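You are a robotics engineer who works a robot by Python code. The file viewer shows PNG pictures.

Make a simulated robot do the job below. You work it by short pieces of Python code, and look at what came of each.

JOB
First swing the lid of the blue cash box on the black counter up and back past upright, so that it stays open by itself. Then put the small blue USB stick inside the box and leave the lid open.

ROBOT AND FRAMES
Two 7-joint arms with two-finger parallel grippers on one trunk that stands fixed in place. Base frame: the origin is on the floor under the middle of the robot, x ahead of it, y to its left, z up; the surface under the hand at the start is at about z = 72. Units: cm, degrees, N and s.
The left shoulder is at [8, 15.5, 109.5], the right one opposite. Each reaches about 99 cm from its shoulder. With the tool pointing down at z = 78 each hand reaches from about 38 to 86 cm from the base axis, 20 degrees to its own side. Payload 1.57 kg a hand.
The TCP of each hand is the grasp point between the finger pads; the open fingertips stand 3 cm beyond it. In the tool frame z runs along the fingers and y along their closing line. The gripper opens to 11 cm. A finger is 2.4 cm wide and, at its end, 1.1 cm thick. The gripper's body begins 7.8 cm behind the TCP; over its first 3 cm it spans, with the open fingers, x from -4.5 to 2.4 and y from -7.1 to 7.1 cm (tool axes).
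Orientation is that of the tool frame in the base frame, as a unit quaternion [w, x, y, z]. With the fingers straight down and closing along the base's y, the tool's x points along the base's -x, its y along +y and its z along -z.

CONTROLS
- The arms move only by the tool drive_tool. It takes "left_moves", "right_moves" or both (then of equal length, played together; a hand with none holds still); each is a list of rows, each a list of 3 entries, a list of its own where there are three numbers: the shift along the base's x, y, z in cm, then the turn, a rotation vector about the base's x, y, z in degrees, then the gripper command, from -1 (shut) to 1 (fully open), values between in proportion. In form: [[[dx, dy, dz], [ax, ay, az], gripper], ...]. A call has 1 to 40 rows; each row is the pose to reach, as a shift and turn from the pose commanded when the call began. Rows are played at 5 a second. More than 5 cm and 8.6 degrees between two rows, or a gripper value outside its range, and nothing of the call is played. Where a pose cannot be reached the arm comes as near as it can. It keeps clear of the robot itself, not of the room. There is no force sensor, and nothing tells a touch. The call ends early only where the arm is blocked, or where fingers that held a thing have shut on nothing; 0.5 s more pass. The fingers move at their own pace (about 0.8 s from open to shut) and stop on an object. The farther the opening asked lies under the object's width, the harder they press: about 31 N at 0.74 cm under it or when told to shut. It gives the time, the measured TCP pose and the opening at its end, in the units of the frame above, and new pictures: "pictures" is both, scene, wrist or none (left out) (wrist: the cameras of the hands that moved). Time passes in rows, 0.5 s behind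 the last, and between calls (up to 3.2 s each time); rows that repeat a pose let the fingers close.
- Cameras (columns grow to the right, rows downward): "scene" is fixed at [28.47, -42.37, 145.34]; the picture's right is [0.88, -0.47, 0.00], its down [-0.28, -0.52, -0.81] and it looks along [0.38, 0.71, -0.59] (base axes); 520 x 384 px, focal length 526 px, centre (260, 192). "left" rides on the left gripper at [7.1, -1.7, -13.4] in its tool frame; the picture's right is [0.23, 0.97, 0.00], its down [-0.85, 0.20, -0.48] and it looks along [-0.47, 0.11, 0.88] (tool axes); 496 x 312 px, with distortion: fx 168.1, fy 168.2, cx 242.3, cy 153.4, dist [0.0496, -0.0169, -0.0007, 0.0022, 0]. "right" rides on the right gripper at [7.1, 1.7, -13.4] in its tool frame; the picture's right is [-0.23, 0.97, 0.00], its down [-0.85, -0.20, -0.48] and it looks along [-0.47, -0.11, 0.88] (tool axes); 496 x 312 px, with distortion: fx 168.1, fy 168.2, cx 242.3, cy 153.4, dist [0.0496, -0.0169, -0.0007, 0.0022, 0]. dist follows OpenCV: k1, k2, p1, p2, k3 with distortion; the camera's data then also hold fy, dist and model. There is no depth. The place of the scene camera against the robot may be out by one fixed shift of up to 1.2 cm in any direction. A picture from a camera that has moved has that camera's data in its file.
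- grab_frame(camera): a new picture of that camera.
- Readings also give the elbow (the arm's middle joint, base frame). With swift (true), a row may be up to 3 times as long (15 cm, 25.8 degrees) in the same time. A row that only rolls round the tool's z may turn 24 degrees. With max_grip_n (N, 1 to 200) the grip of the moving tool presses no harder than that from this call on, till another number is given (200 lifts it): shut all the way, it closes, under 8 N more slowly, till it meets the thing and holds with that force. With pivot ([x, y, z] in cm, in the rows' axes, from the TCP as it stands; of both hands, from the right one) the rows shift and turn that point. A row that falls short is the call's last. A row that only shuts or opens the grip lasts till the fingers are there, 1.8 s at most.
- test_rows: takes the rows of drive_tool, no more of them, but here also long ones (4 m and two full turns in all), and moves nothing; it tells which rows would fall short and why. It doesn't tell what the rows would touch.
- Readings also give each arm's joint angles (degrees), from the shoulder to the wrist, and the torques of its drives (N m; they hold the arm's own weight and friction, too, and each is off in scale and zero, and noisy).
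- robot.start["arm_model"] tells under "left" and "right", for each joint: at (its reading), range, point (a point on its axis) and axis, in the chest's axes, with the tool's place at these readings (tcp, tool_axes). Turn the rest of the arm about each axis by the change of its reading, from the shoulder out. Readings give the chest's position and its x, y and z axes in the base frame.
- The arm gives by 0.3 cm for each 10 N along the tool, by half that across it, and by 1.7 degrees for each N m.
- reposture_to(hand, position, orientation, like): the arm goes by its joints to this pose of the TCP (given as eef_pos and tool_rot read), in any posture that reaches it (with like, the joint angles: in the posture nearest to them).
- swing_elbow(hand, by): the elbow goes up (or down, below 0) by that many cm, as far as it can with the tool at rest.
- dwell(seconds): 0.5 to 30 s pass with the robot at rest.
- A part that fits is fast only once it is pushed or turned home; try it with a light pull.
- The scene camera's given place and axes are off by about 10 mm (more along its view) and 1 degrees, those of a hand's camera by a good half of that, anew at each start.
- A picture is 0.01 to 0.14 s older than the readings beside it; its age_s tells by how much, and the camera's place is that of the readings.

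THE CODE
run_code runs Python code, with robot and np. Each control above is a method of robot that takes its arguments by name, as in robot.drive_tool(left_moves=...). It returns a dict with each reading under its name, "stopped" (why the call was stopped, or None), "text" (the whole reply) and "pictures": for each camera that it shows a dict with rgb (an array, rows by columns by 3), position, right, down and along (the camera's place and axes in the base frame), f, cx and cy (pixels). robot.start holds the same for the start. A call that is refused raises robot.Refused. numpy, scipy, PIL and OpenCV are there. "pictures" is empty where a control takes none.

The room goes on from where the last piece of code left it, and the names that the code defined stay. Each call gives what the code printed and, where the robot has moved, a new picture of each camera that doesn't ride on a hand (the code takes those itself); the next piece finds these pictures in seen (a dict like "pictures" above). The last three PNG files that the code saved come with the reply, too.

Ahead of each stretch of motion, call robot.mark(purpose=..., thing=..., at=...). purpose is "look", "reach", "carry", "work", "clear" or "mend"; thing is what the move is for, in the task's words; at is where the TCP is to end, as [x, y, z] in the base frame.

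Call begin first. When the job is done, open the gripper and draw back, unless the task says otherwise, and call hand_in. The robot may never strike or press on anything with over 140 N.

Request:
begin()

```text
The code runs in /workdir/runs/start0.
clock: 0.0
left_eef_pos: [50.27, 35.76, 108.49]
left_tool_rot: [0.0, 0.0, 1.0, 0.0]
left_grip_width: 11.0
left_joint angles: [19.8, 11.8, -1.6, 103.3, -9.3, 61.7, -17.1]
left_joint torques: [-0.62, -23.15, 2.55, -6.29, -0.09, -0.19, -0.19]
left_elbow: [19.21, 25.34, 145.94]
right_eef_pos: [63.32, -13.96, 112.78]
right_tool_rot: [-0.001, 0.0, 1.0, 0.0]
right_grip_width: 10.99
right_joint angles: [-7.4, 26.3, -1.9, 80.4, -8.6, 74.3, 8.0]
right_joint torques: [-2.53, -19.83, 2.73, -9.92, -0.08, -0.1, 0.03]
right_elbow: [28.73, -18.27, 142.77]
chest position: [8.4, 0.09, 109.51]
chest axes: [[1.0, 0.0004, -0.0031], [-0.0004, 1.0, -0.0005], [0.0031, 0.0005, 1.0]]
at 0 s; pictures: scene
```

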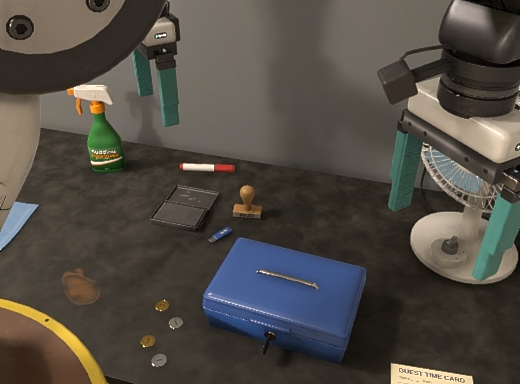

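```python
from PIL import Image
import cv2, json
print(robot.start.keys())
print(robot.start['arm_model'])
P={}
for c in ['scene','left','right']:
    r=robot.grab_frame(camera=c)
    p=r['pictures'][c]; P[c]=p
    print(c,{k:v for k,v in p.items() if k!='rgb'})
    im=Image.fromarray(p['rgb']); im=im.resize((im.width*3,im.height*3),Image.LANCZOS); im.save(f'{c}0.png')
```

```text
dict_keys(['stopped', 'text', 'clock', 'left_eef_pos', 'left_tool_rot', 'left_grip_width', 'left_joint angles', 'left_joint torques', 'left_elbow', 'right_eef_pos', 'right_tool_rot', 'right_grip_width', 'right_joint angles', 'right_joint torques', 'right_elbow', 'chest position', 'chest axes', 'pictures', 'arm_model'])
{'left': {'at': [19.79, 11.8, -1.58, 103.33, -9.28, 61.73, -17.13], 'range': [[-129.0, 129.0], [-84.0, 118.0], [-147.0, 147.0], [2.0, 147.0], [-164.0, 164.0], [-115.0, 115.0], [-172.0, 172.0]], 'point': [[-0.3, 13.07, -14.77], [-0.34, 15.45, 0.04], [1.88, 18.08, 11.29], [10.6, 25.46, 36.56], [21.51, 29.48, 34.69], [41.47, 35.63, 23.6], [41.51, 35.63, 16.6]], 'axis': [[-0.0031, 0.1589, 0.9873], [-0.3381, 0.929, -0.1505], [-0.1894, -0.2238, -0.956], [-0.3634, 0.9205, -0.1435], [-0.844, -0.2601, 0.4691], [-0.295, 0.9555, -0.0011], [-0.0053, -0.0005, 1.0]], 'slides': [False, False, False, False, False, False, False], 'tcp': [41.6, 35.64, -0.7], 'tool_axes': [[-1.0, -0.0004, -0.0053], [-0.0004, 1.0, 0.0005], [0.0053, 0.0005, -1.0]]}, 'right': {'at': [-7.38, 26.26, -1.91, 80.38, -8.61, 74.34, 8.02], 'range': [[-129.0, 129.0], [-84.0, 118.0], [-147.0, 147.0], [2.0, 147.0], [-164.0, 164.0], [-115.0, 115.0], [-172.0, 172.0]], 'point': [[-0.3, -13.15, -14.78], [-0.34, -15.55, 0.03], [4.78, -16.58, 10.57], [20.2, -18.39, 33.54], [31.91, -17.31, 34.27], [54.49, -14.12, 28.0], [54.52, -14.12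, 21.0]], 'axis': [[0.0031, 0.1598, -0.9871], [-0.1289, 0.979, 0.158], [0.4359, -0.0872, 0.8957], [-0.0992, 0.9846, 0.1441], [0.9548, 0.135, -0.2649], [-0.14, 0.9901, -0.0002], [0.0052, 0.0005, -1.0]], 'slides': [False, False, False, False, False, False, False], 'tcp': [54.61, -14.11, 3.7], 'tool_axes': [[-1.0, -0.0005, -0.0052], [-0.0005, 1.0, 0.0005], [0.0052, 0.0005, -1.0]]}}
scene {'position': array([ 28.47, -42.37, 145.34]), 'right': array([ 0.8806, -0.4738,  0.    ]), 'down': array([-0.2775, -0.5158, -0.8105]), 'along': array([ 0.384 ,  0.7137, -0.5857]), 'f': 526.5, 'cx': 260.0, 'cy': 192.0, 'age_s': 0.041}
left {'position': array([ 43.12,  34.1 , 121.88]), 'right': array([-2.282e-01,  9.737e-01,  1.000e-04]), 'down': array([0.8548, 0.2003, 0.4785]), 'along': array([ 0.4659,  0.1093, -0.878 ]), 'f': 168.1, 'cx': 242.3, 'cy': 153.4, 'fy': 168.2, 'dist': array([ 0.0496, -0.0169, -0.0007,  0.0022,  0.    ]), 'model': 'radial', 'age_s': 0.049}
right {'position': array([ 56.23, -12.26, 126.18]), 'right': array([ 2.258e-01,  9.741e-01, -2.000e-04]), 'down': array([ 0.8563, -0.1984,  0.4768]), 'along': array([ 0.4645, -0.1078, -0.879 ]), 'f': 168.1, 'cx': 242.3, 'cy': 153.4, 'fy': 168.2, 'dist': array([ 0.0496, -0.0169, -0.0007,  0.0022,  0.    ]), 'model': 'radial', 'age_s': 0.023}
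at 0 s; pictures: scene0.png, left0.png, right0.png
```

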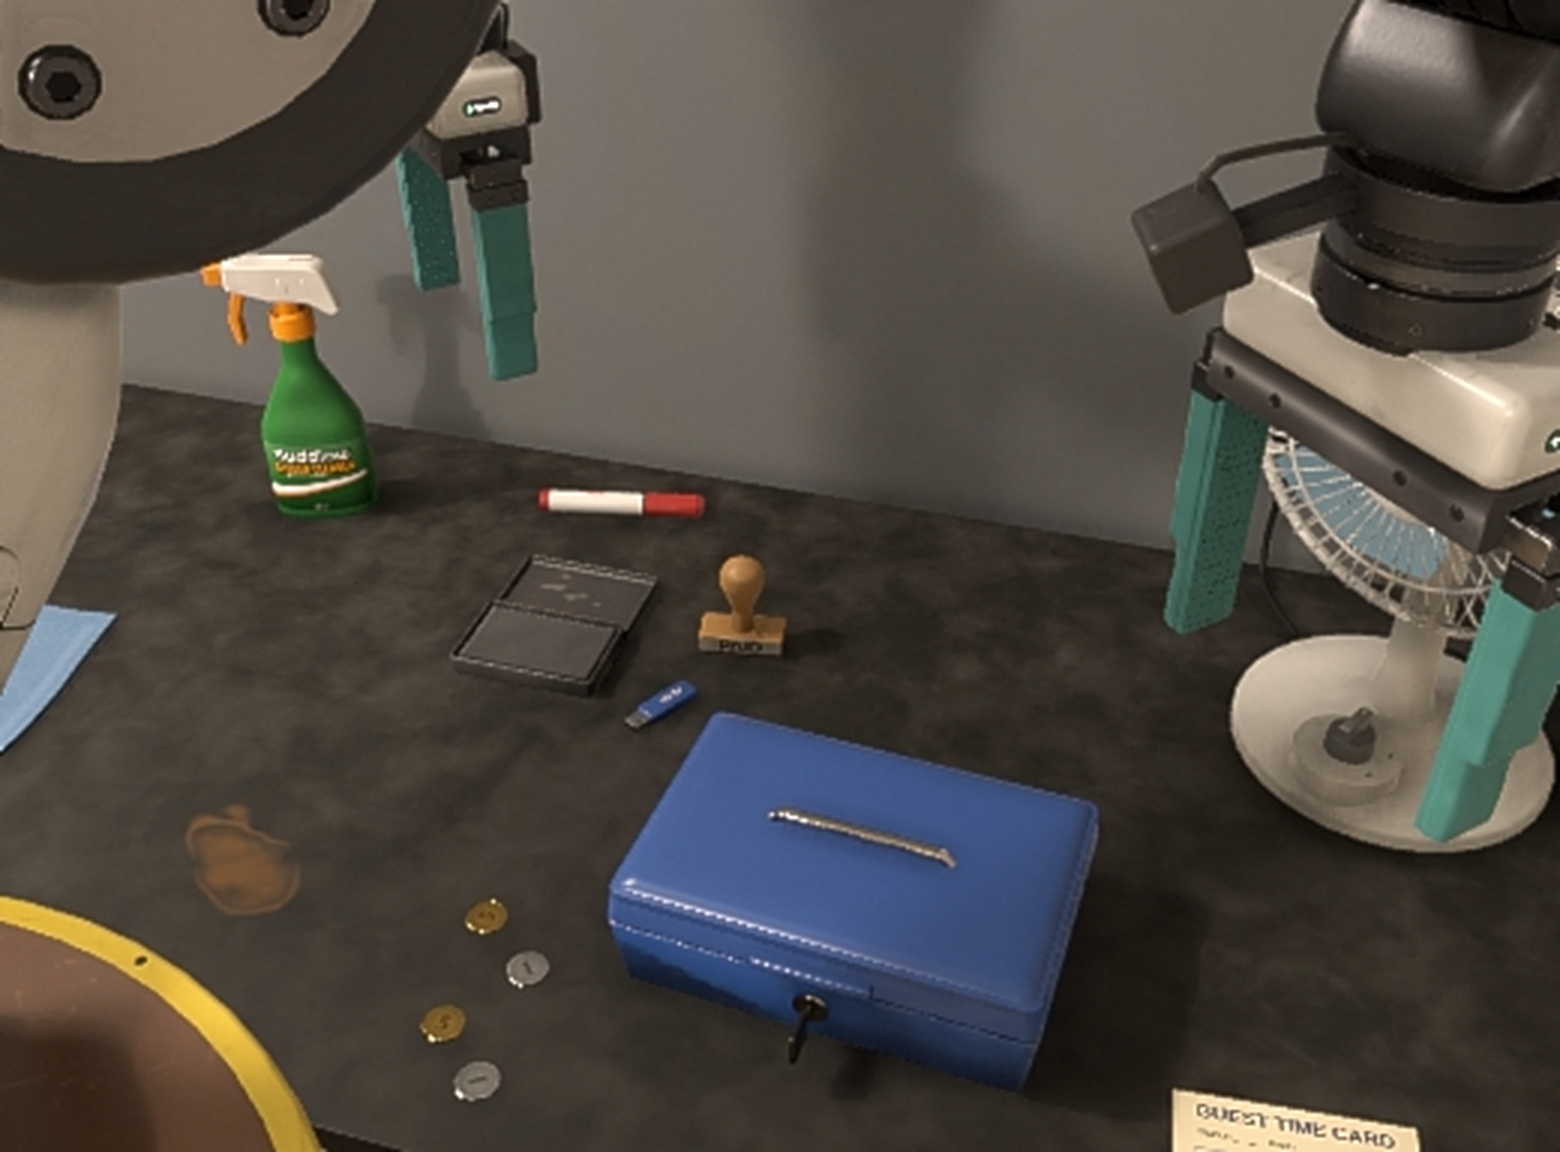

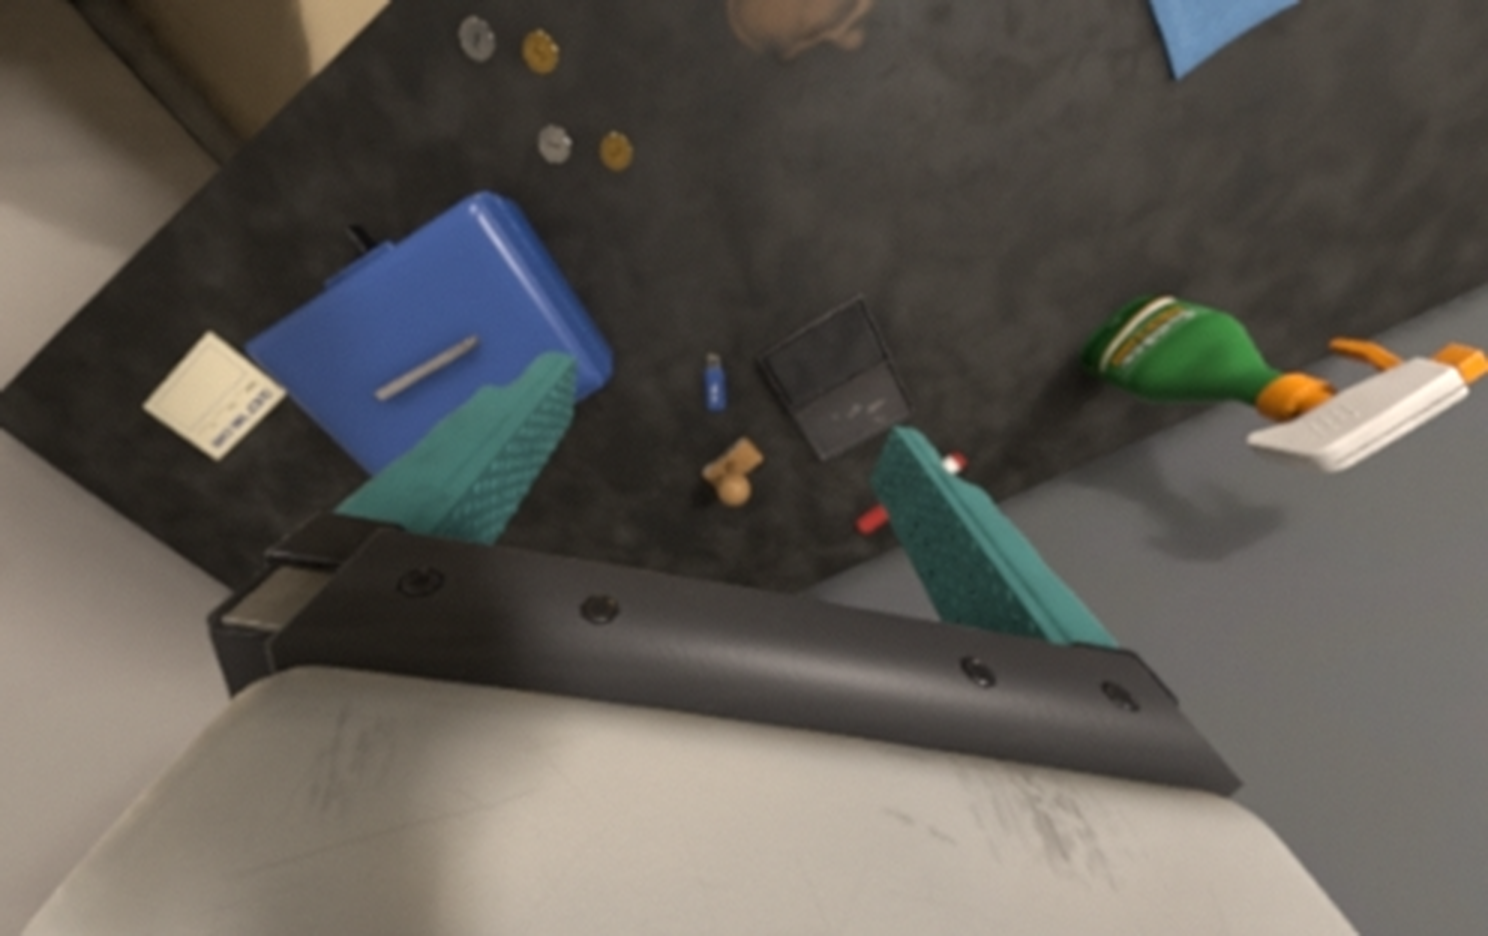

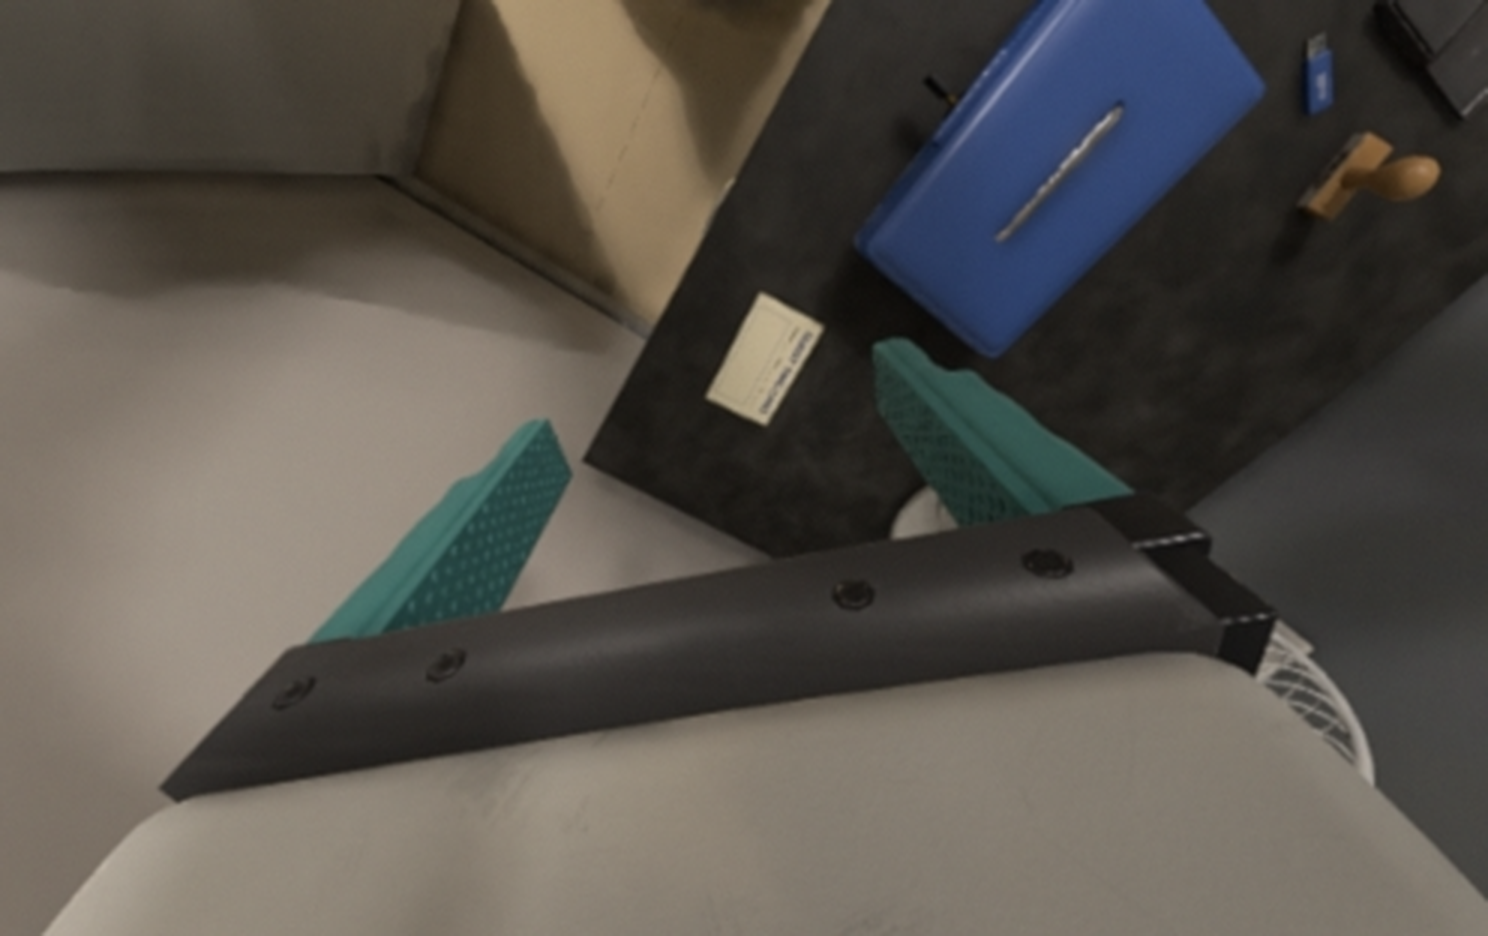

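```python
def crop(p,x0,y0,x1,y1,s,name,grid=10,gain=1.0):
    from PIL import ImageDraw
    a=p['rgb'] if isinstance(p,dict) else p
    a=np.clip(a[y0:y1,x0:x1].astype(float)*gain,0,255).astype(np.uint8)
    im=Image.fromarray(a).resize(((x1-x0)*s,(y1-y0)*s),Image.BICUBIC)
    d=ImageDraw.Draw(im)
    if grid:
        for x in range((x0//grid+1)*grid,x1,grid):
            X=(x-x0+.5)*s; d.line([X,0,X,8],fill='yellow'); d.text((X-8,9),str(x),fill='yellow')
            for y in range((y0//grid+1)*grid,y1,grid):
                Y=(y-y0+.5)*s; d.rectangle([X-1,Y-1,X,Y],fill='yellow')
        for y in range((y0//grid+1)*grid,y1,grid):
            Y=(y-y0+.5)*s; d.line([0,Y,8,Y],fill='yellow'); d.text((10,Y-5),str(y),fill='yellow')
    im.save(name)
def avg(c,n=6):
    L=[robot.grab_frame(camera=c)['pictures'][c] for i in range(n)]
    p=dict(L[0]); p['rgb']=np.mean([l['rgb'].astype(float) for l in L],0).round().astype(np.uint8); return p
P={c:avg(c) for c in ['scene','left','right']}
crop(P['scene'],190,215,380,375,7,'a.png',gain=1.4)
crop(P['left'],70,50,260,180,7,'b.png',gain=1.4)
crop(P['right'],275,0,465,130,7,'c.png',gain=1.4)
```

```text
at 0 s; pictures: a.png, b.png, c.png
```

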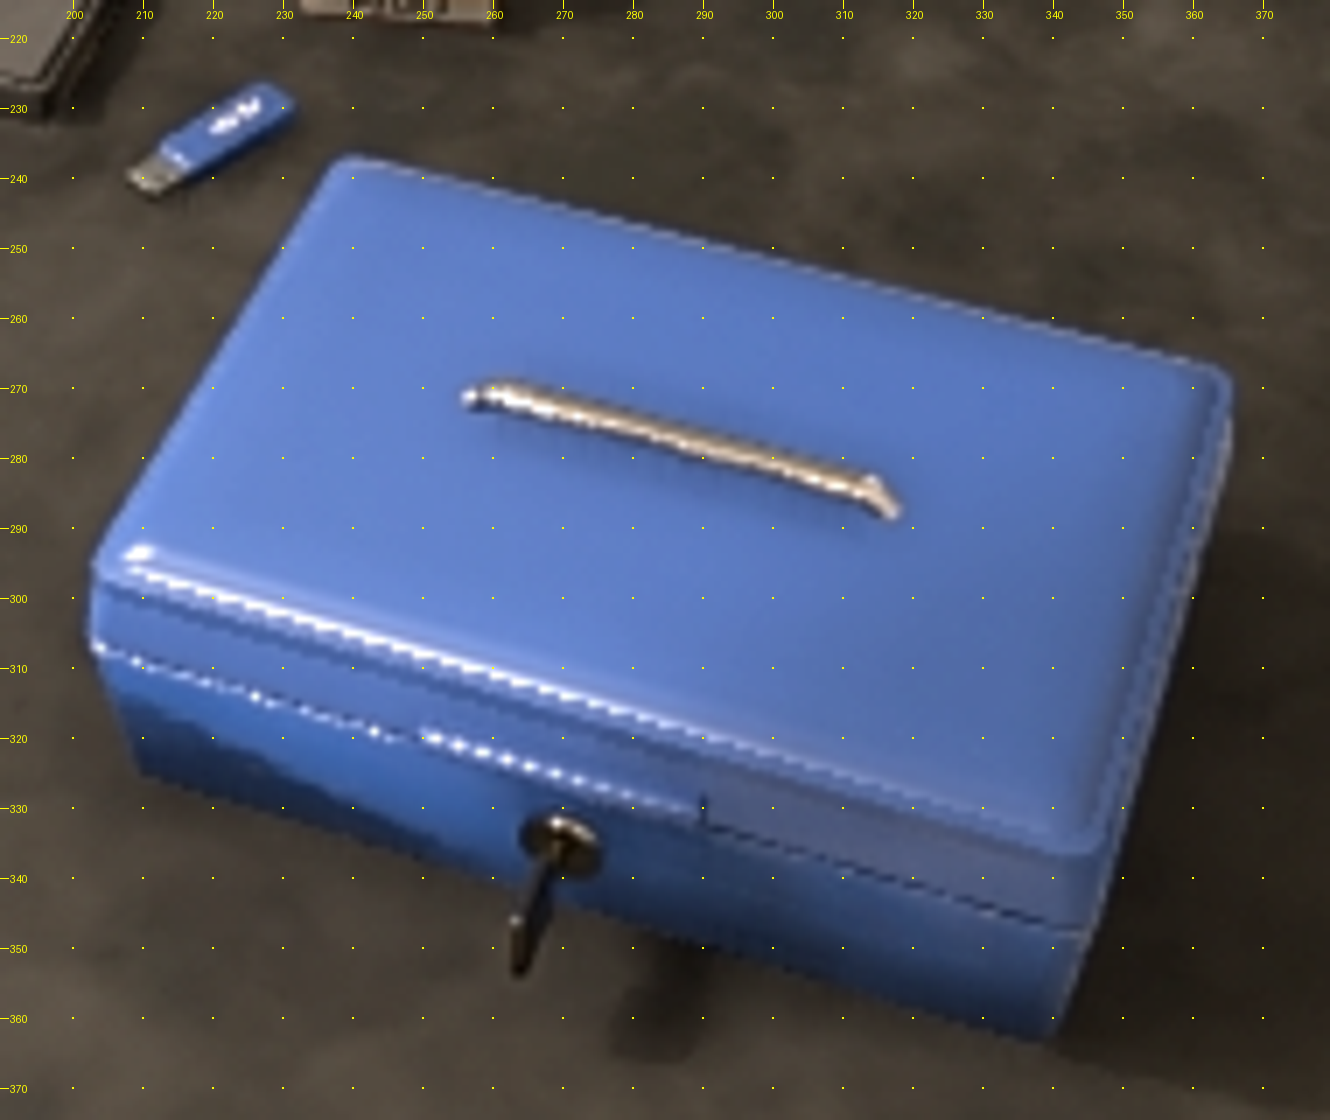

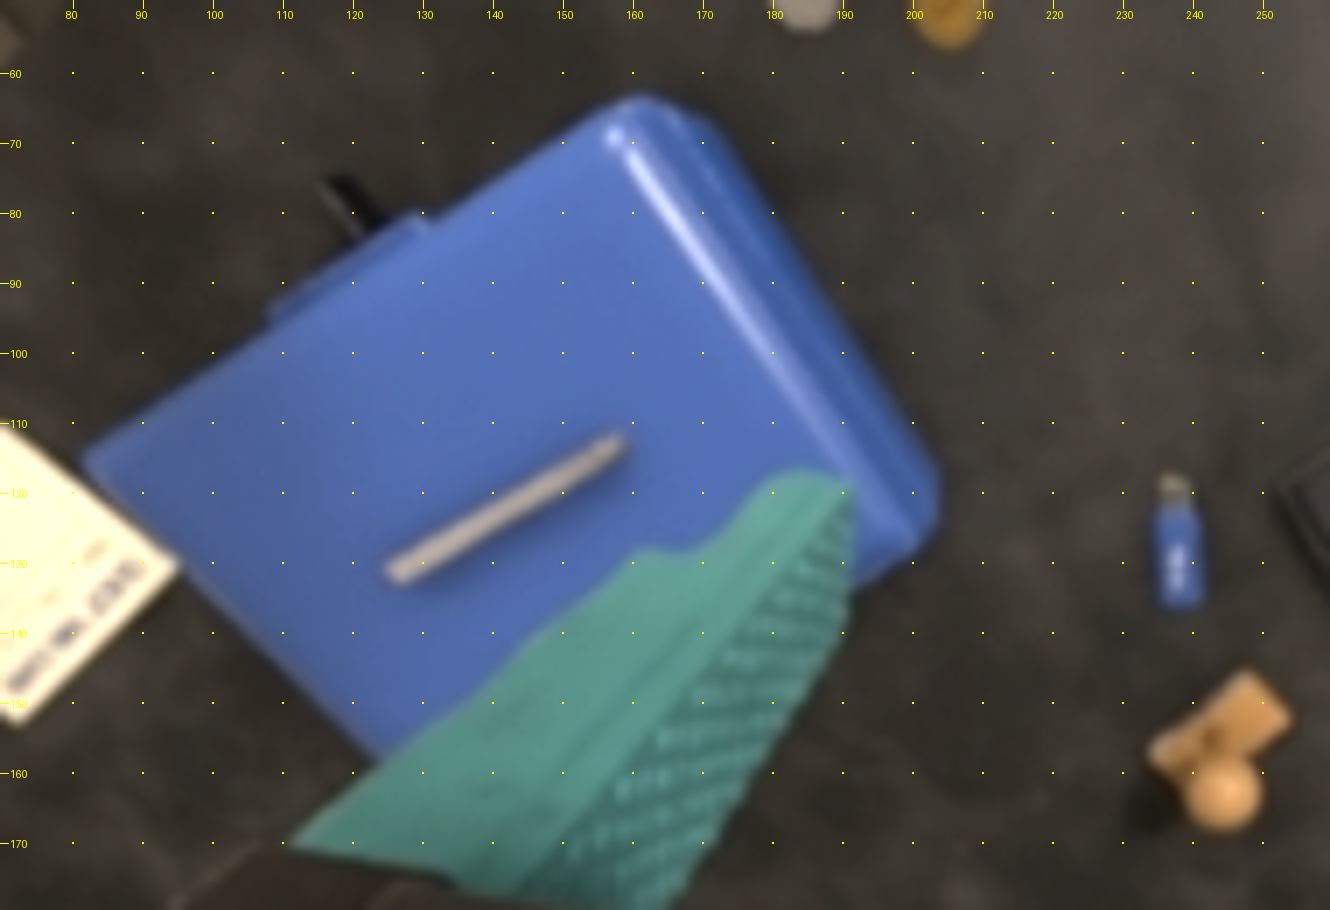

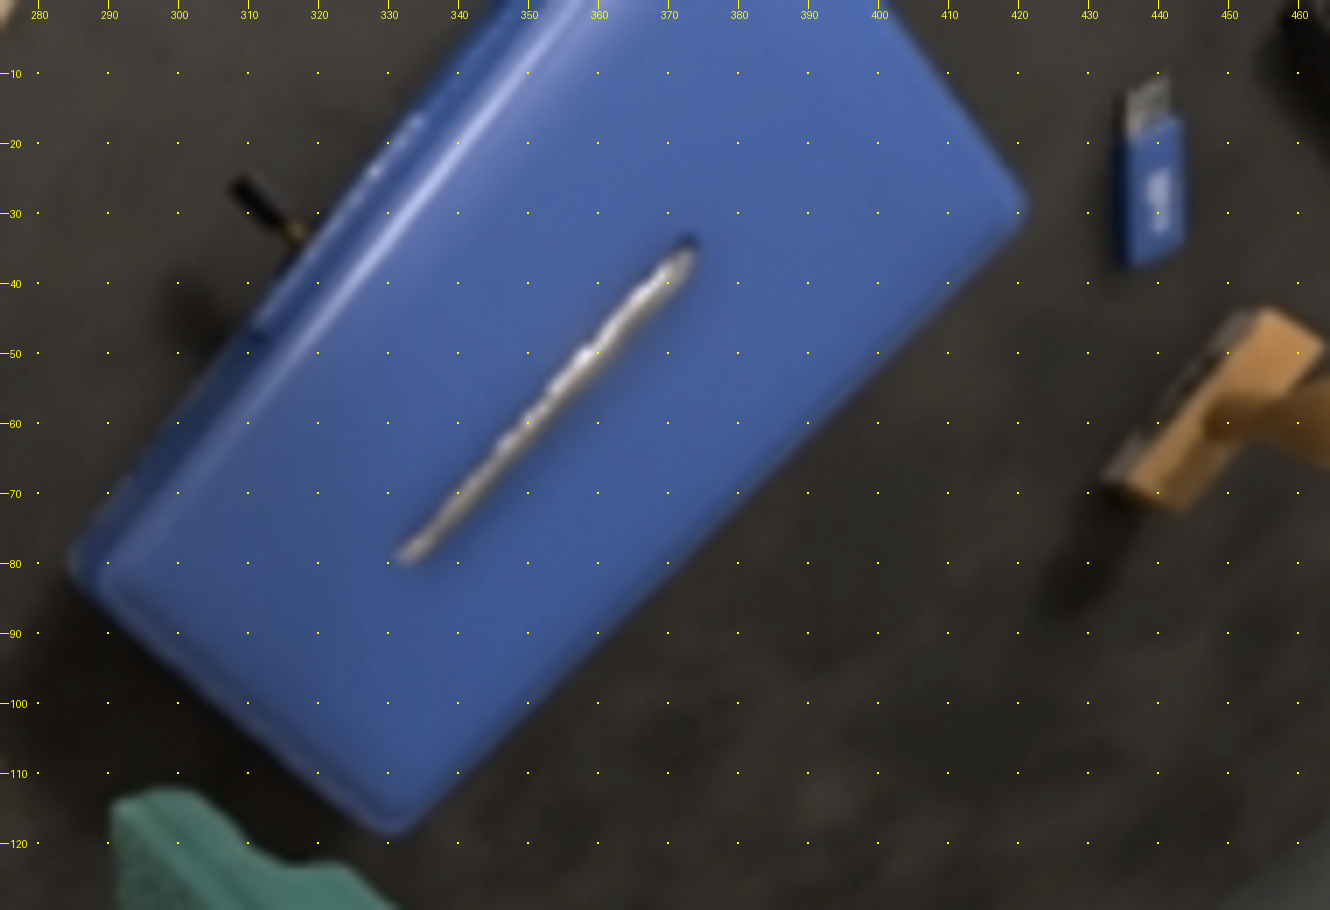

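```python
def Kd(p):
    K=np.array([[p['f'],0,p['cx']],[0,p.get('fy',p['f']),p['cy']],[0,0,1.]]); d=np.array(p.get('dist',np.zeros(5)),float); return K,d
def Rm(p): return np.array([p['right'],p['down'],p['along']],float)
def ray(p,u,v):
    K,d=Kd(p); x=cv2.undistortPointsIter(np.array([[[u,v]]],float),K,d,None,None,(3,100,1e-9))[0,0]
    r=Rm(p).T@np.array([x[0],x[1],1]); return np.array(p['position'],float),r/np.linalg.norm(r)
def proj(p,X):
    K,d=Kd(p); X=np.atleast_2d(np.array(X,float)); Xc=(X-p['position'])@Rm(p).T
    return cv2.projectPoints(Xc,np.zeros(3),np.zeros(3),K,d)[0][:,0]
def onz(p,u,v,z):
    o,r=ray(p,u,v); return o+r*(z-o[2])/r[2]
def tri(obs):
    A=np.zeros((3,3));b=np.zeros(3);R=[]
    for p,u,v in obs:
        o,r=ray(p,u,v);M=np.eye(3)-np.outer(r,r);A+=M;b+=M@o;R.append((o,M))
    X=np.linalg.solve(A,b); return X,[round(float(np.linalg.norm(M@(X-o))),2) for o,M in R]
np.set_printoptions(precision=2,suppress=True)
S,L,Rr=P['scene'],P['left'],P['right']
pts={
'hL':[(S,256.5,271.5),(L,158.5,112),(Rr,373,34.5)],
'hR':[(S,317.3,288),(L,125.5,131.5),(Rr,332,79.5)],
'usb_tip':[(S,209.5,241),(L,237.3,117.7),(Rr,438.5,11.5)],
'usb_end':[(S,229.5,227.5),(L,238.5,136),(Rr,440,36)],
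'keytip':[(S,263.5,346),(L,116.5,75.5),(Rr,308,25.5)],
'stamp':[(S,247.2,191.5),(L,244.3,162.7),(Rr,471,59)],
'c1':[(S,161.7,305.3),(L,205.3,50)],
'c2':[(S,175.5,322.7),(L,184.6,47.7)],
'c3':[(S,147.3,341),(L,180,16.7)],
'c4':[(S,158.7,360),(L,158.7,12.5)],
'cardTL':[(S,391,363),(L,95,130.3),(Rr,274.3,108.7)],
'cardTR':[(S,472,375.7),(L,72,153.3),(Rr,255,141.5)],
'lipL':[(S,248.5,319.5),(L,129.5,80),(Rr,334.5,15.5)],
'lipR':[(S,289,330.5),(L,107.5,94),(Rr,310,46.5)],
}
for k,o in pts.items():
    X,e=tri(o); print(k,X,e, '| L,R:',tri(o[1:]) if len(o)>2 else '')
```

```text
hL [58.67 16.38 80.41] [0.64, 0.2, 0.54] | L,R: (array([58.35, 16.55, 80.42]), [0.22, 0.22])
hR [65.87  8.15 80.32] [0.64, 0.15, 0.58] | L,R: (array([65.52,  8.34, 80.38]), [0.24, 0.24])
usb_tip [57.78 35.77 72.94] [0.71, 0.24, 0.58] | L,R: (array([57.43, 35.92, 72.99]), [0.25, 0.25])
usb_end [63.25 37.39 73.18] [0.65, 0.21, 0.57] | L,R: (array([62.92, 37.51, 73.21]), [0.27, 0.27])
keytip [53.58  4.61 76.08] [0.82, 0.39, 0.76] | L,R: (array([53.21,  4.61, 75.54]), [0.39, 0.39])
stamp [69.17 40.65 78.69] [0.72, 0.21, 0.55] | L,R: (array([68.72, 40.71, 78.94]), [0.12, 0.12])
c1 [43.5  24.46 71.91] [0.42, 0.42] | L,R: 
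c2 [44.25 19.41 71.93] [0.43, 0.43] | L,R: 
c3 [38.54 18.02 71.92] [0.48, 0.48] | L,R: 
c4 [38.94 13.32 72.03] [0.48, 0.48] | L,R: 
cardTL [71.84 -5.49 72.48] [0.61, 0.12, 0.58] | L,R: (array([71.5 , -5.31, 72.55]), [0.27, 0.27])
cardTR [ 81.55 -13.58  72.78] [0.49, 0.21, 0.64] | L,R: (array([ 81.17, -13.33,  72.98]), [0.38, 0.38])
lipL [53.26  9.08 78.46] [0.69, 0.24, 0.61] | L,R: (array([52.93,  9.26, 78.43]), [0.29, 0.29])
lipR [57.75  3.8  78.64] [0.71, 0.25, 0.63] | L,R: (array([57.41,  3.95, 78.51]), [0.3, 0.3])
at 0 s; pictures: none, as the robot has not moved
```

```python
crop(P['scene'],380,100,520,290,7,'a.png',gain=1.4)
crop(P['left'],140,105,350,225,7,'b.png',gain=1.4)
crop(P['right'],130,100,350,220,7,'c.png',gain=1.4)
```

```text
at 0 s; pictures: a.png, b.png, c.png
```

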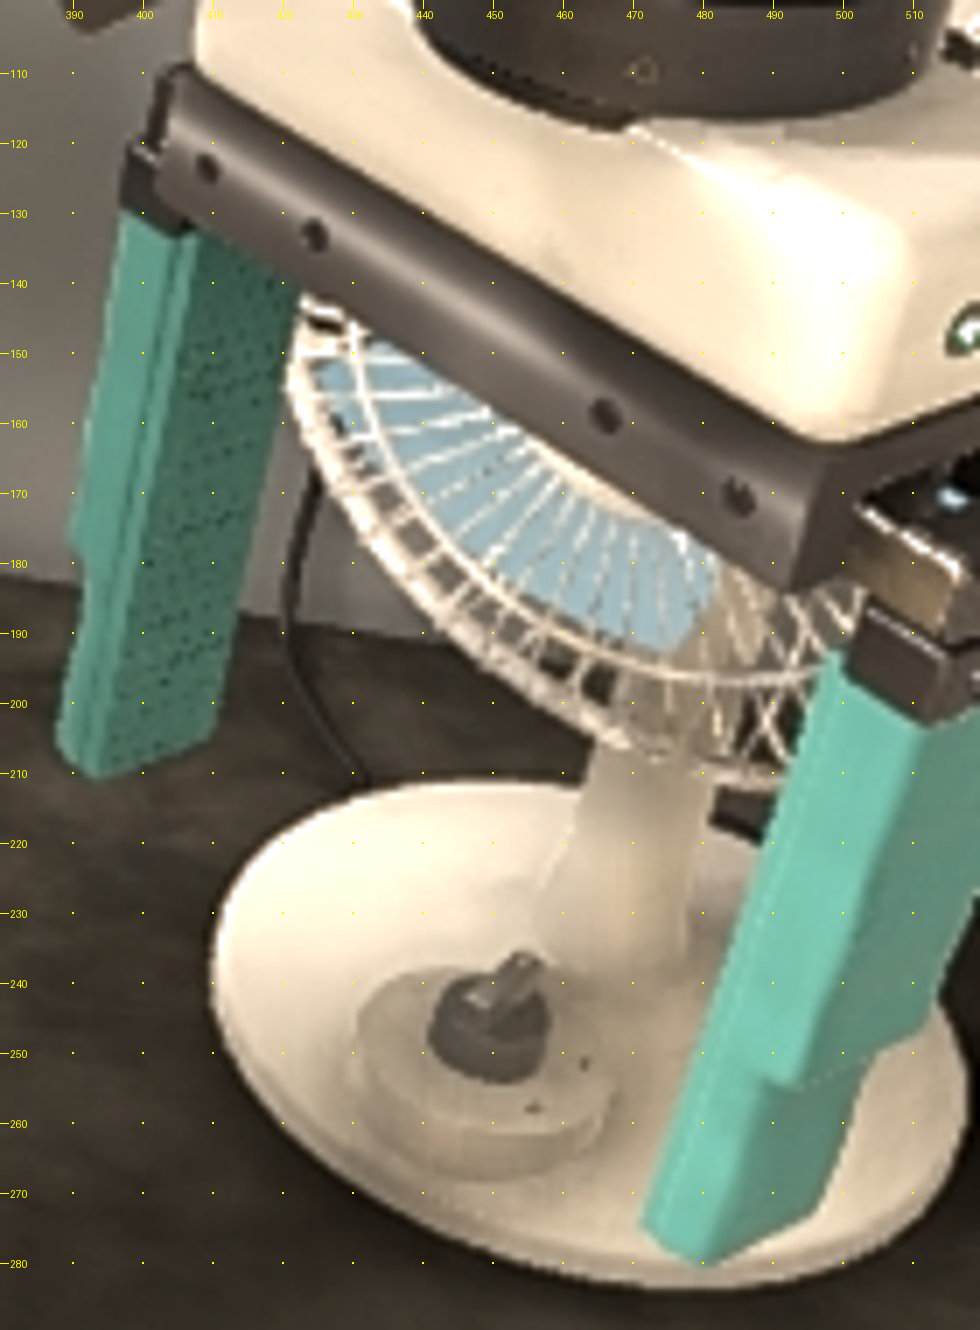

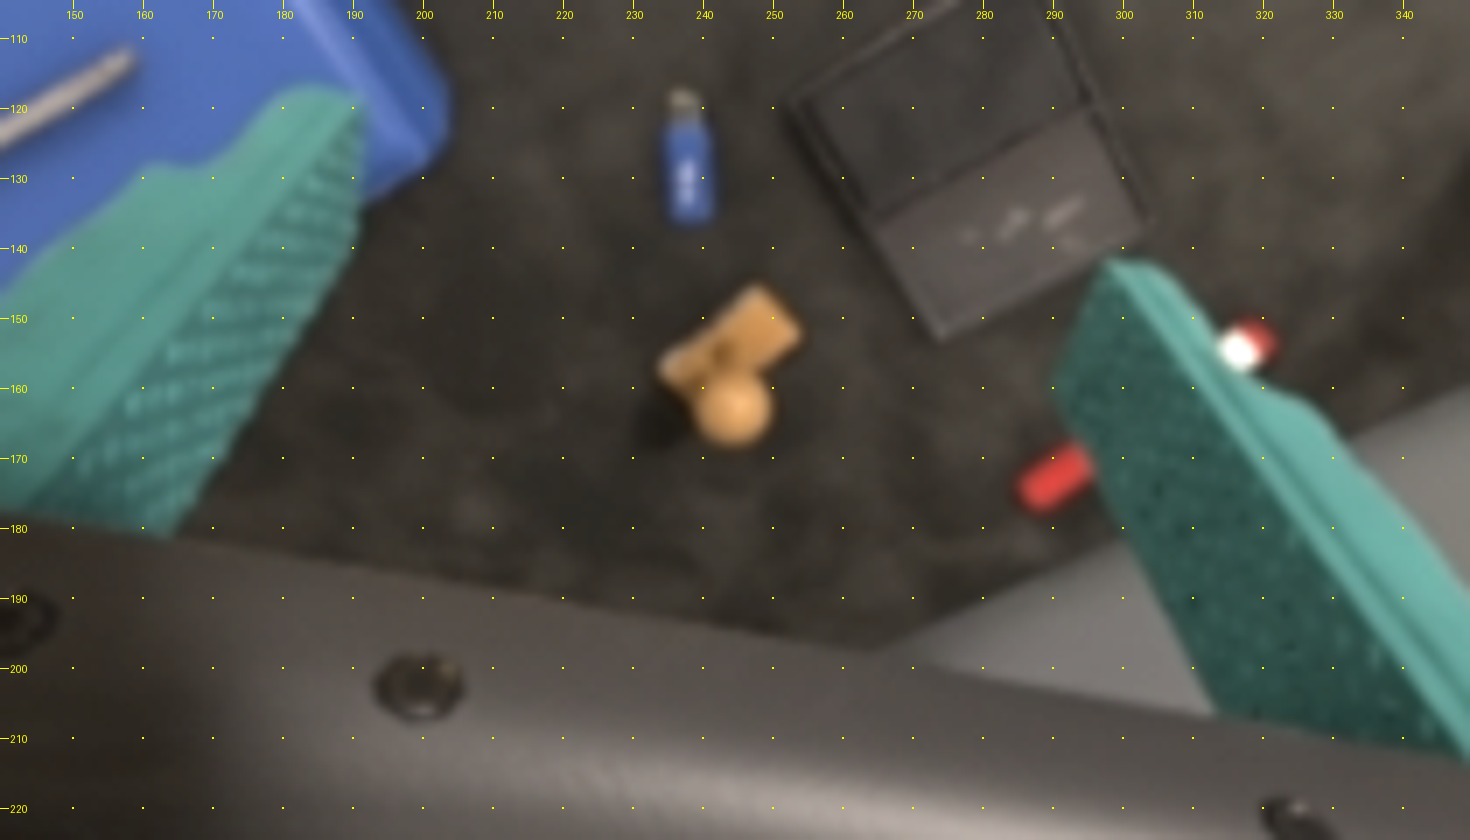

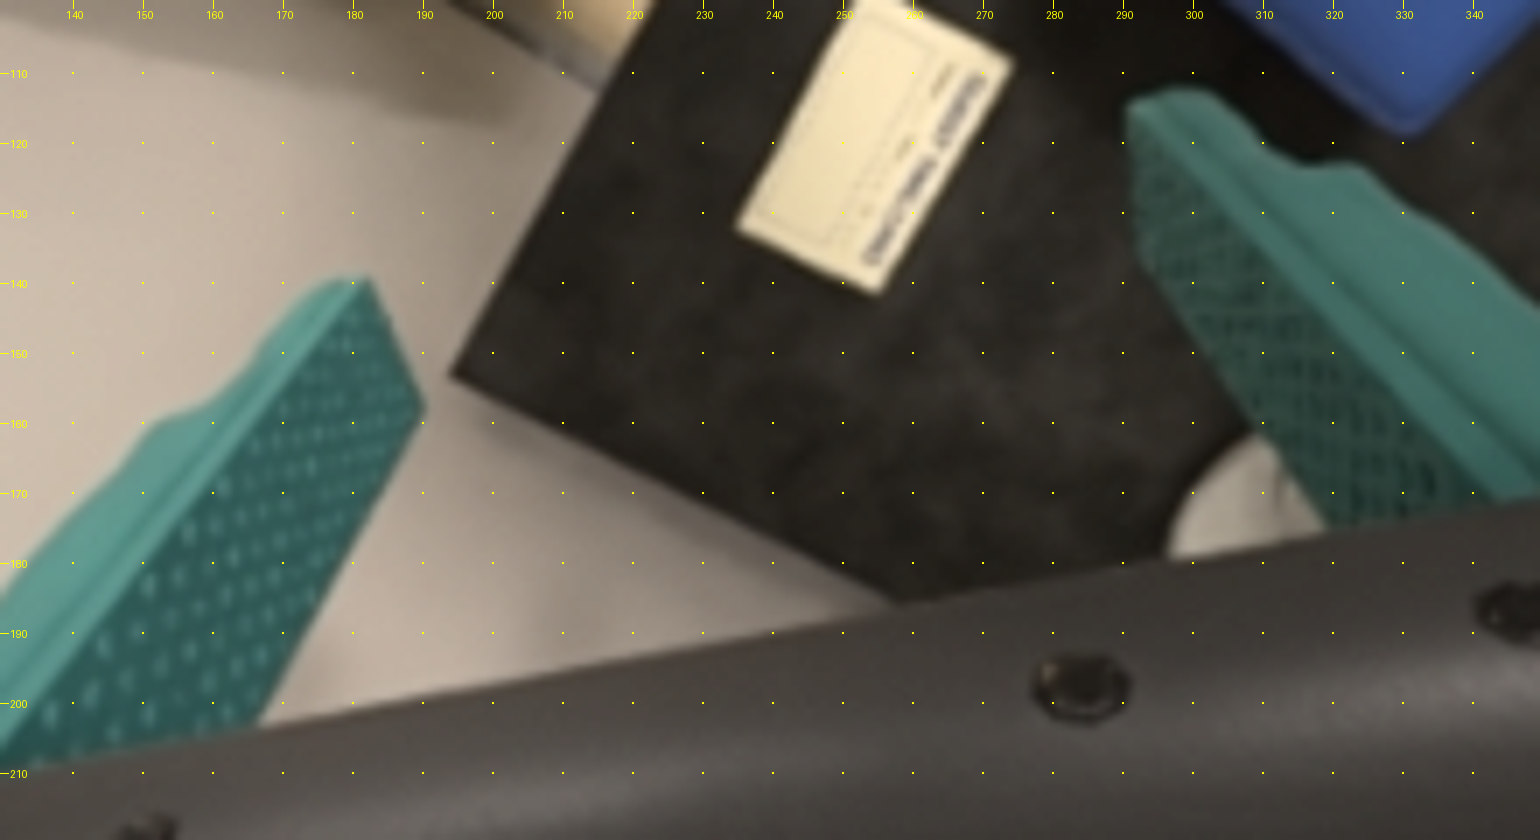

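```python
from scipy.spatial.transform import Rotation as Rot
def Rq(q): return Rot.from_quat([q[1],q[2],q[3],q[0]]).as_matrix()
st=robot.start
def pose(r,h): return np.array(r[h+'_eef_pos'],float),Rq(r[h+'_tool_rot'])
for h in ['left','right']:
    t,R=pose(st,h)
    for y in (-5.5,5.5):
        for x in (1.2,-1.2):
            X=t+R@np.array([x,y,3]); print(h,x,y,proj(P[h],X),proj(S,X))
crop(P['scene'],120,40,270,240,6,'a.png',gain=1.6)
crop(P['left'],0,0,220,170,6,'b.png',gain=1.4)
crop(P['scene'],130,290,480,384,4,'c.png',gain=1.4)
```

```text
left 1.2 -5.5 [[190.88 117.77]] [[156.89 123.05]]
left -1.2 -5.5 [[189.   139.45]] [[171.27 119.63]]
left 1.2 5.5 [[295.25 140.91]] [[135.62  96.15]]
left -1.2 5.5 [[287.19 159.85]] [[148.98  93.3 ]]
right 1.2 -5.5 [[188.85 140.66]] [[457.29 272.57]]
right -1.2 -5.5 [[196.85 159.6 ]] [[475.53 264.28]]
right 1.2 5.5 [[293.31 117.59]] [[383.21 210.1 ]]
right -1.2 5.5 [[295.17 139.35]] [[400.17 203.9 ]]
at 0 s; pictures: a.png, b.png, c.png
```

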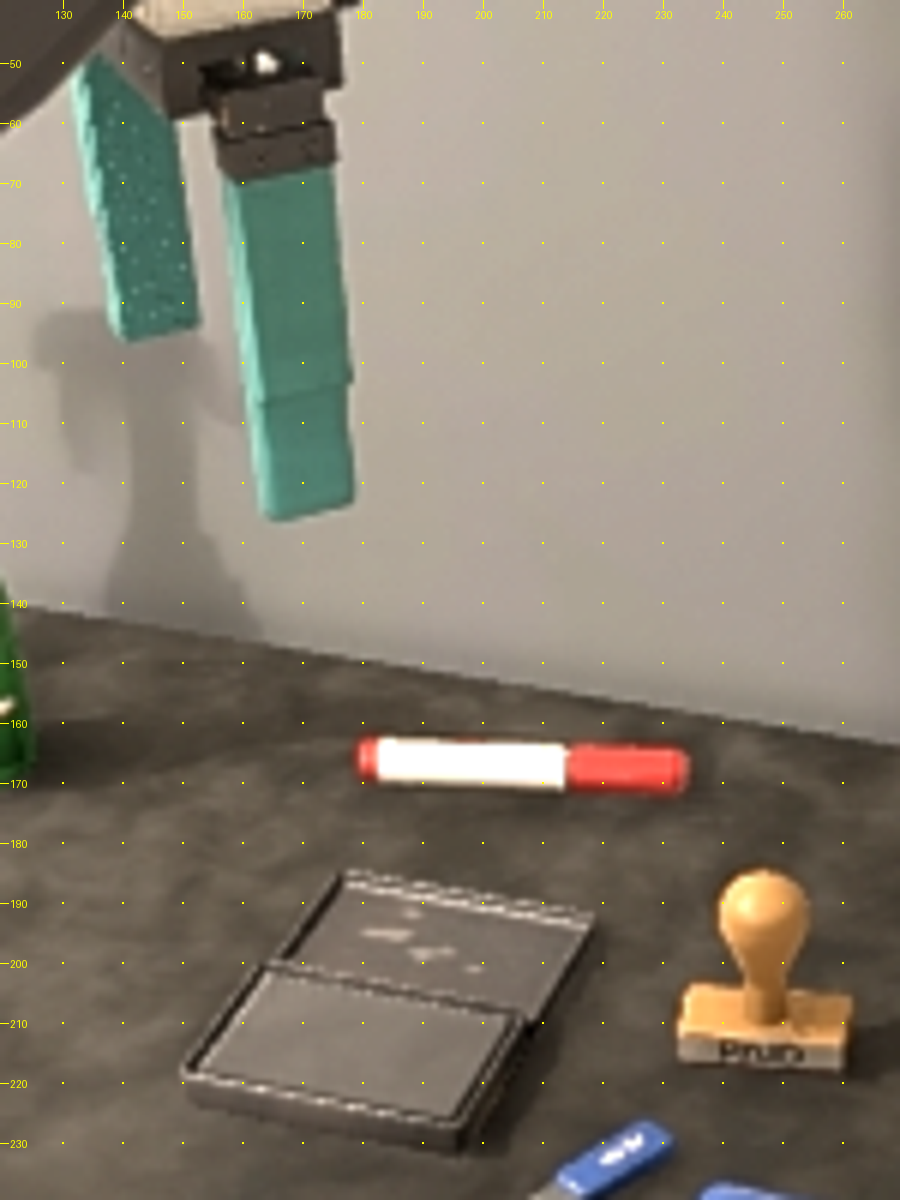

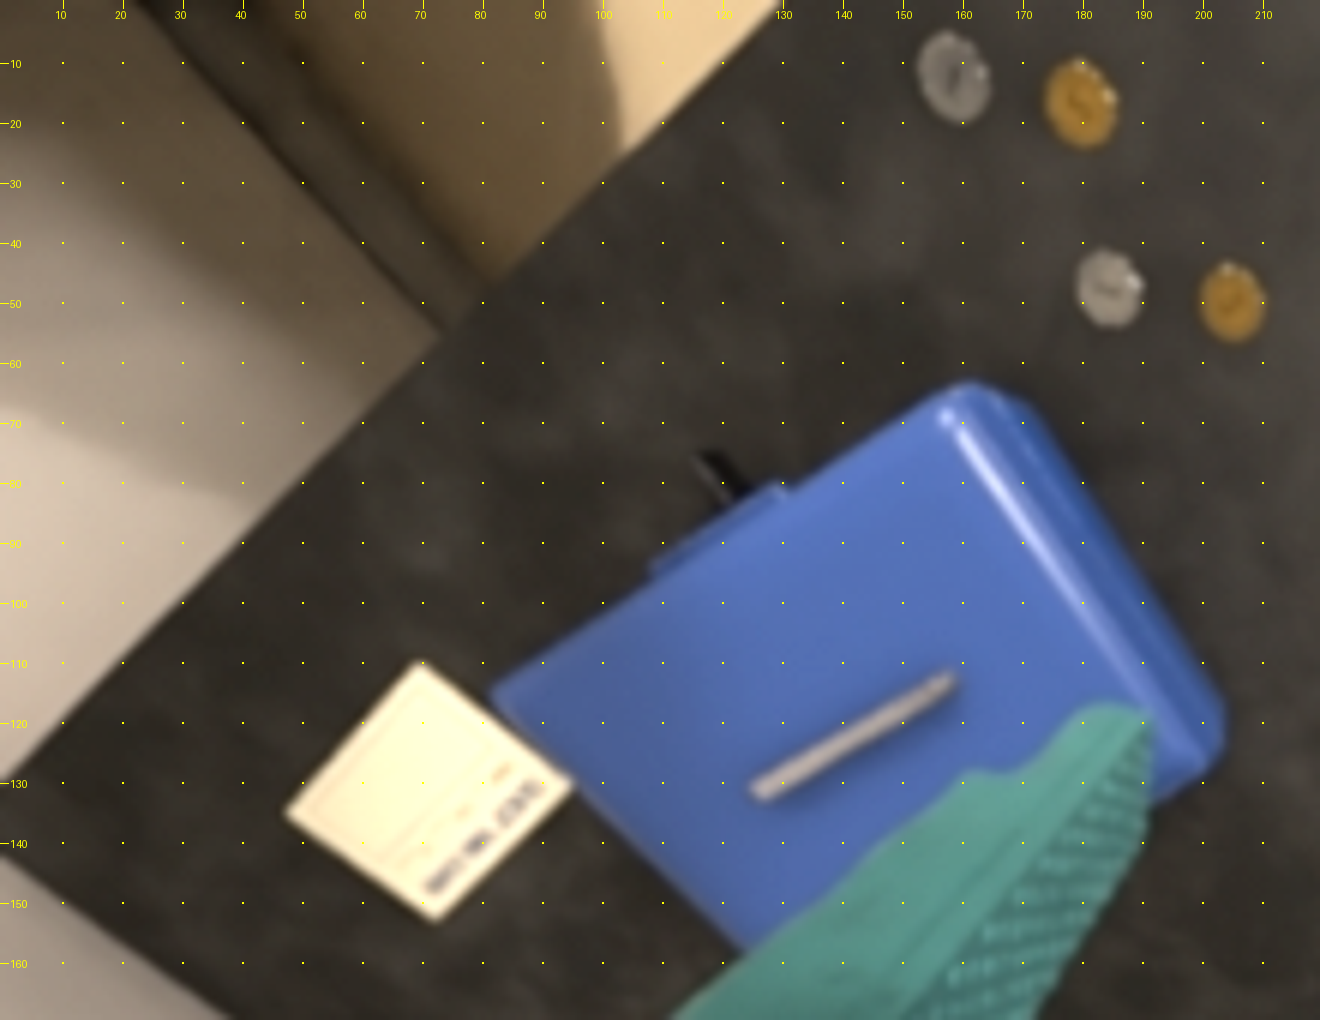

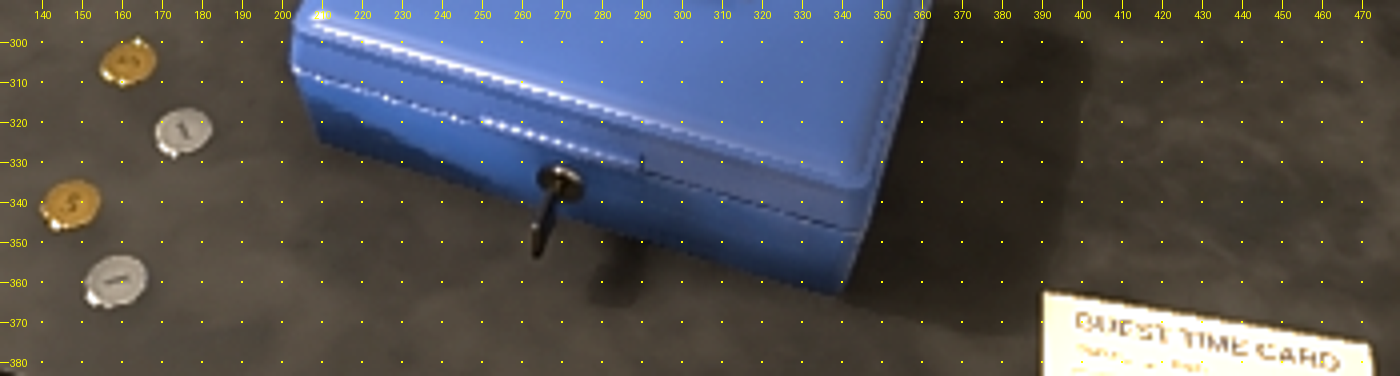

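```python
from scipy.optimize import least_squares
for c in P: P[c]['cam']=c
def corr(p,d):
    R=Rm(p); U,_,Vt=np.linalg.svd(R); R=U@Vt
    q=dict(p); q['position']=np.array(p['position'])+R.T@d[:3]
    R2=Rot.from_rotvec(np.radians(d[3:])).as_matrix()@R
    q['right'],q['down'],q['along']=R2; return q
tl,Rl=pose(st,'left'); tr,RR=pose(st,'right')
TL=lambda *a: tl+Rl@np.array(a); TR=lambda *a: tr+RR@np.array(a)
known=[(L,TL(1.2,-5.5,3),191.8,117.8),(L,TL(-1.2,-5.5,3),190.3,139.5),(L,TL(1.2,5.5,3),297.5,141.3),(L,TL(-1.2,5.5,3),289.5,160.3),
(Rr,TR(1.2,-5.5,3),182.4,138.8),(Rr,TR(-1.2,-5.5,3),190.8,158),(Rr,TR(1.2,5.5,3),290.2,114),(Rr,TR(-1.2,5.5,3),292,136.3),
(S,TR(1.2,5.5,3),393.3,211.8),(S,TR(-1.2,5.5,3),410,205),(S,TR(1.2,-5.5,3),470.7,275),(S,TL(1.2,5.5,3),140,96.8),(S,TL(-1.2,5.5,3),153.2,93.8)]
free={k:pts[k] for k in ['hL','hR','usb_tip','usb_end']}
free['stamp']=[(S,246.7,191.7),(L,244.3,162.7),(Rr,470.5,58.7)]
flat={'c1':([(S,161.5,304.8),(L,205,49.8)],.2),'c2':([(S,175.3,322.3),(L,184.3,47.4)],.2),'c3':([(S,147,340.6),(L,179.7,16.6)],.2),'c4':([(S,158.5,359.7),(L,158.5,12.3)],.2),
'cardTL':([(S,390.3,362.4),(L,95.2,130.2),(Rr,274.4,108.6)],.03),'cardTR':([(S,472,375.5),(L,72,153.3),(Rr,255,141.8)],.03),
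'cardBR':([(L,47,135),(Rr,234.5,132.2)],.03),'cardBL':([(L,69.3,109.5),(Rr,253.3,96.7)],.03)}
def res(x):
    D={'scene':x[:6],'left':x[6:12],'right':x[12:18]}; zt=x[18]; r=[]
    r+=list(x[:3]/[.8,.8,1.2])+list(x[3:6]/.8)+list(x[6:9]/[.35,.35,.5])+list(x[9:12]/.5)+list(x[12:15]/[.35,.35,.5])+list(x[15:18]/.5)
    for p,X,u,v in known: r+=list((proj(corr(p,D[p['cam']]),X)[0]-[u,v])/.6)
    i=19
    for k,o in free.items():
        for p,u,v in o: r+=list((proj(corr(p,D[p['cam']]),x[i:i+3])[0]-[u,v])/.8)
        i+=3
    for k,(o,h) in flat.items():
        for p,u,v in o: r+=list((proj(corr(p,D[p['cam']]),[x[i],x[i+1],zt+h])[0]-[u,v])/.4)
        i+=2
    return np.array(r)
def solve():
    x0=np.r_[np.zeros(18),72,np.concatenate([tri(o)[0] for o in free.values()]),np.concatenate([tri(o)[0][:2] for o,h in flat.values()])]
    s=least_squares(res,x0); x=s.x; sd=np.sqrt(np.diag(np.linalg.inv(s.jac.T@s.jac)))
    print(x[:18].reshape(3,6),'zt',x[18],sd[18],'rms',np.sqrt(np.mean(s.fun**2)),'max',np.abs(s.fun).max())
    for j,k in enumerate(free): print(k,x[19+3*j:22+3*j],sd[19+3*j:22+3*j])
    return x,{'scene':x[:6],'left':x[6:12],'right':x[12:18]}
xs,D=solve()
C=lambda p: corr(p,D[p['cam']])
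for k,o in pts.items(): print(k,*tri([(C(p),u,v) for p,u,v in o]))
```

```text
[[-1.07 -0.5   0.46  0.25 -0.06 -0.35]
 [-0.32  0.03  0.25 -0.25 -0.42 -0.13]
 [ 0.41  0.29  0.58 -0.28 -0.21 -0.05]] zt 72.40948086992076 0.19526925447330565 rms 0.4173277981758439 max 1.3320812951213457
hL [58.47 16.79 80.47] [0.16 0.15 0.22]
hR [65.62  8.64 80.32] [0.18 0.14 0.22]
usb_tip [57.55 36.01 73.13] [0.21 0.26 0.35]
usb_end [62.99 37.61 73.33] [0.23 0.28 0.36]
stamp [68.79 40.77 78.84] [0.25 0.29 0.33]
hL [58.46 16.8  80.47] [0.05, 0.05, 0.07]
hR [65.61  8.64 80.31] [0.02, 0.05, 0.03]
usb_tip [57.55 36.02 73.1 ] [0.07, 0.05, 0.04]
usb_end [62.98 37.62 73.32] [0.03, 0.02, 0.01]
keytip [53.39  5.16 76.06] [0.34, 0.17, 0.41]
stamp [68.87 40.79 78.83] [0.14, 0.15, 0.19]
c1 [43.02 24.73 72.45] [0.0, 0.0]
c2 [43.76 19.77 72.44] [0.01, 0.01]
c3 [38.11 18.39 72.42] [0.03, 0.03]
c4 [38.51 13.77 72.5 ] [0.02, 0.02]
cardTL [71.55 -4.88 72.35] [0.01, 0.03, 0.01]
cardTR [ 81.23 -12.93  72.54] [0.07, 0.12, 0.08]
lipL [53.08  9.59 78.47] [0.04, 0.03, 0.05]
lipR [57.55  4.36 78.6 ] [0.12, 0.06, 0.13]
at 0 s; pictures: none, as the robot has not moved
```

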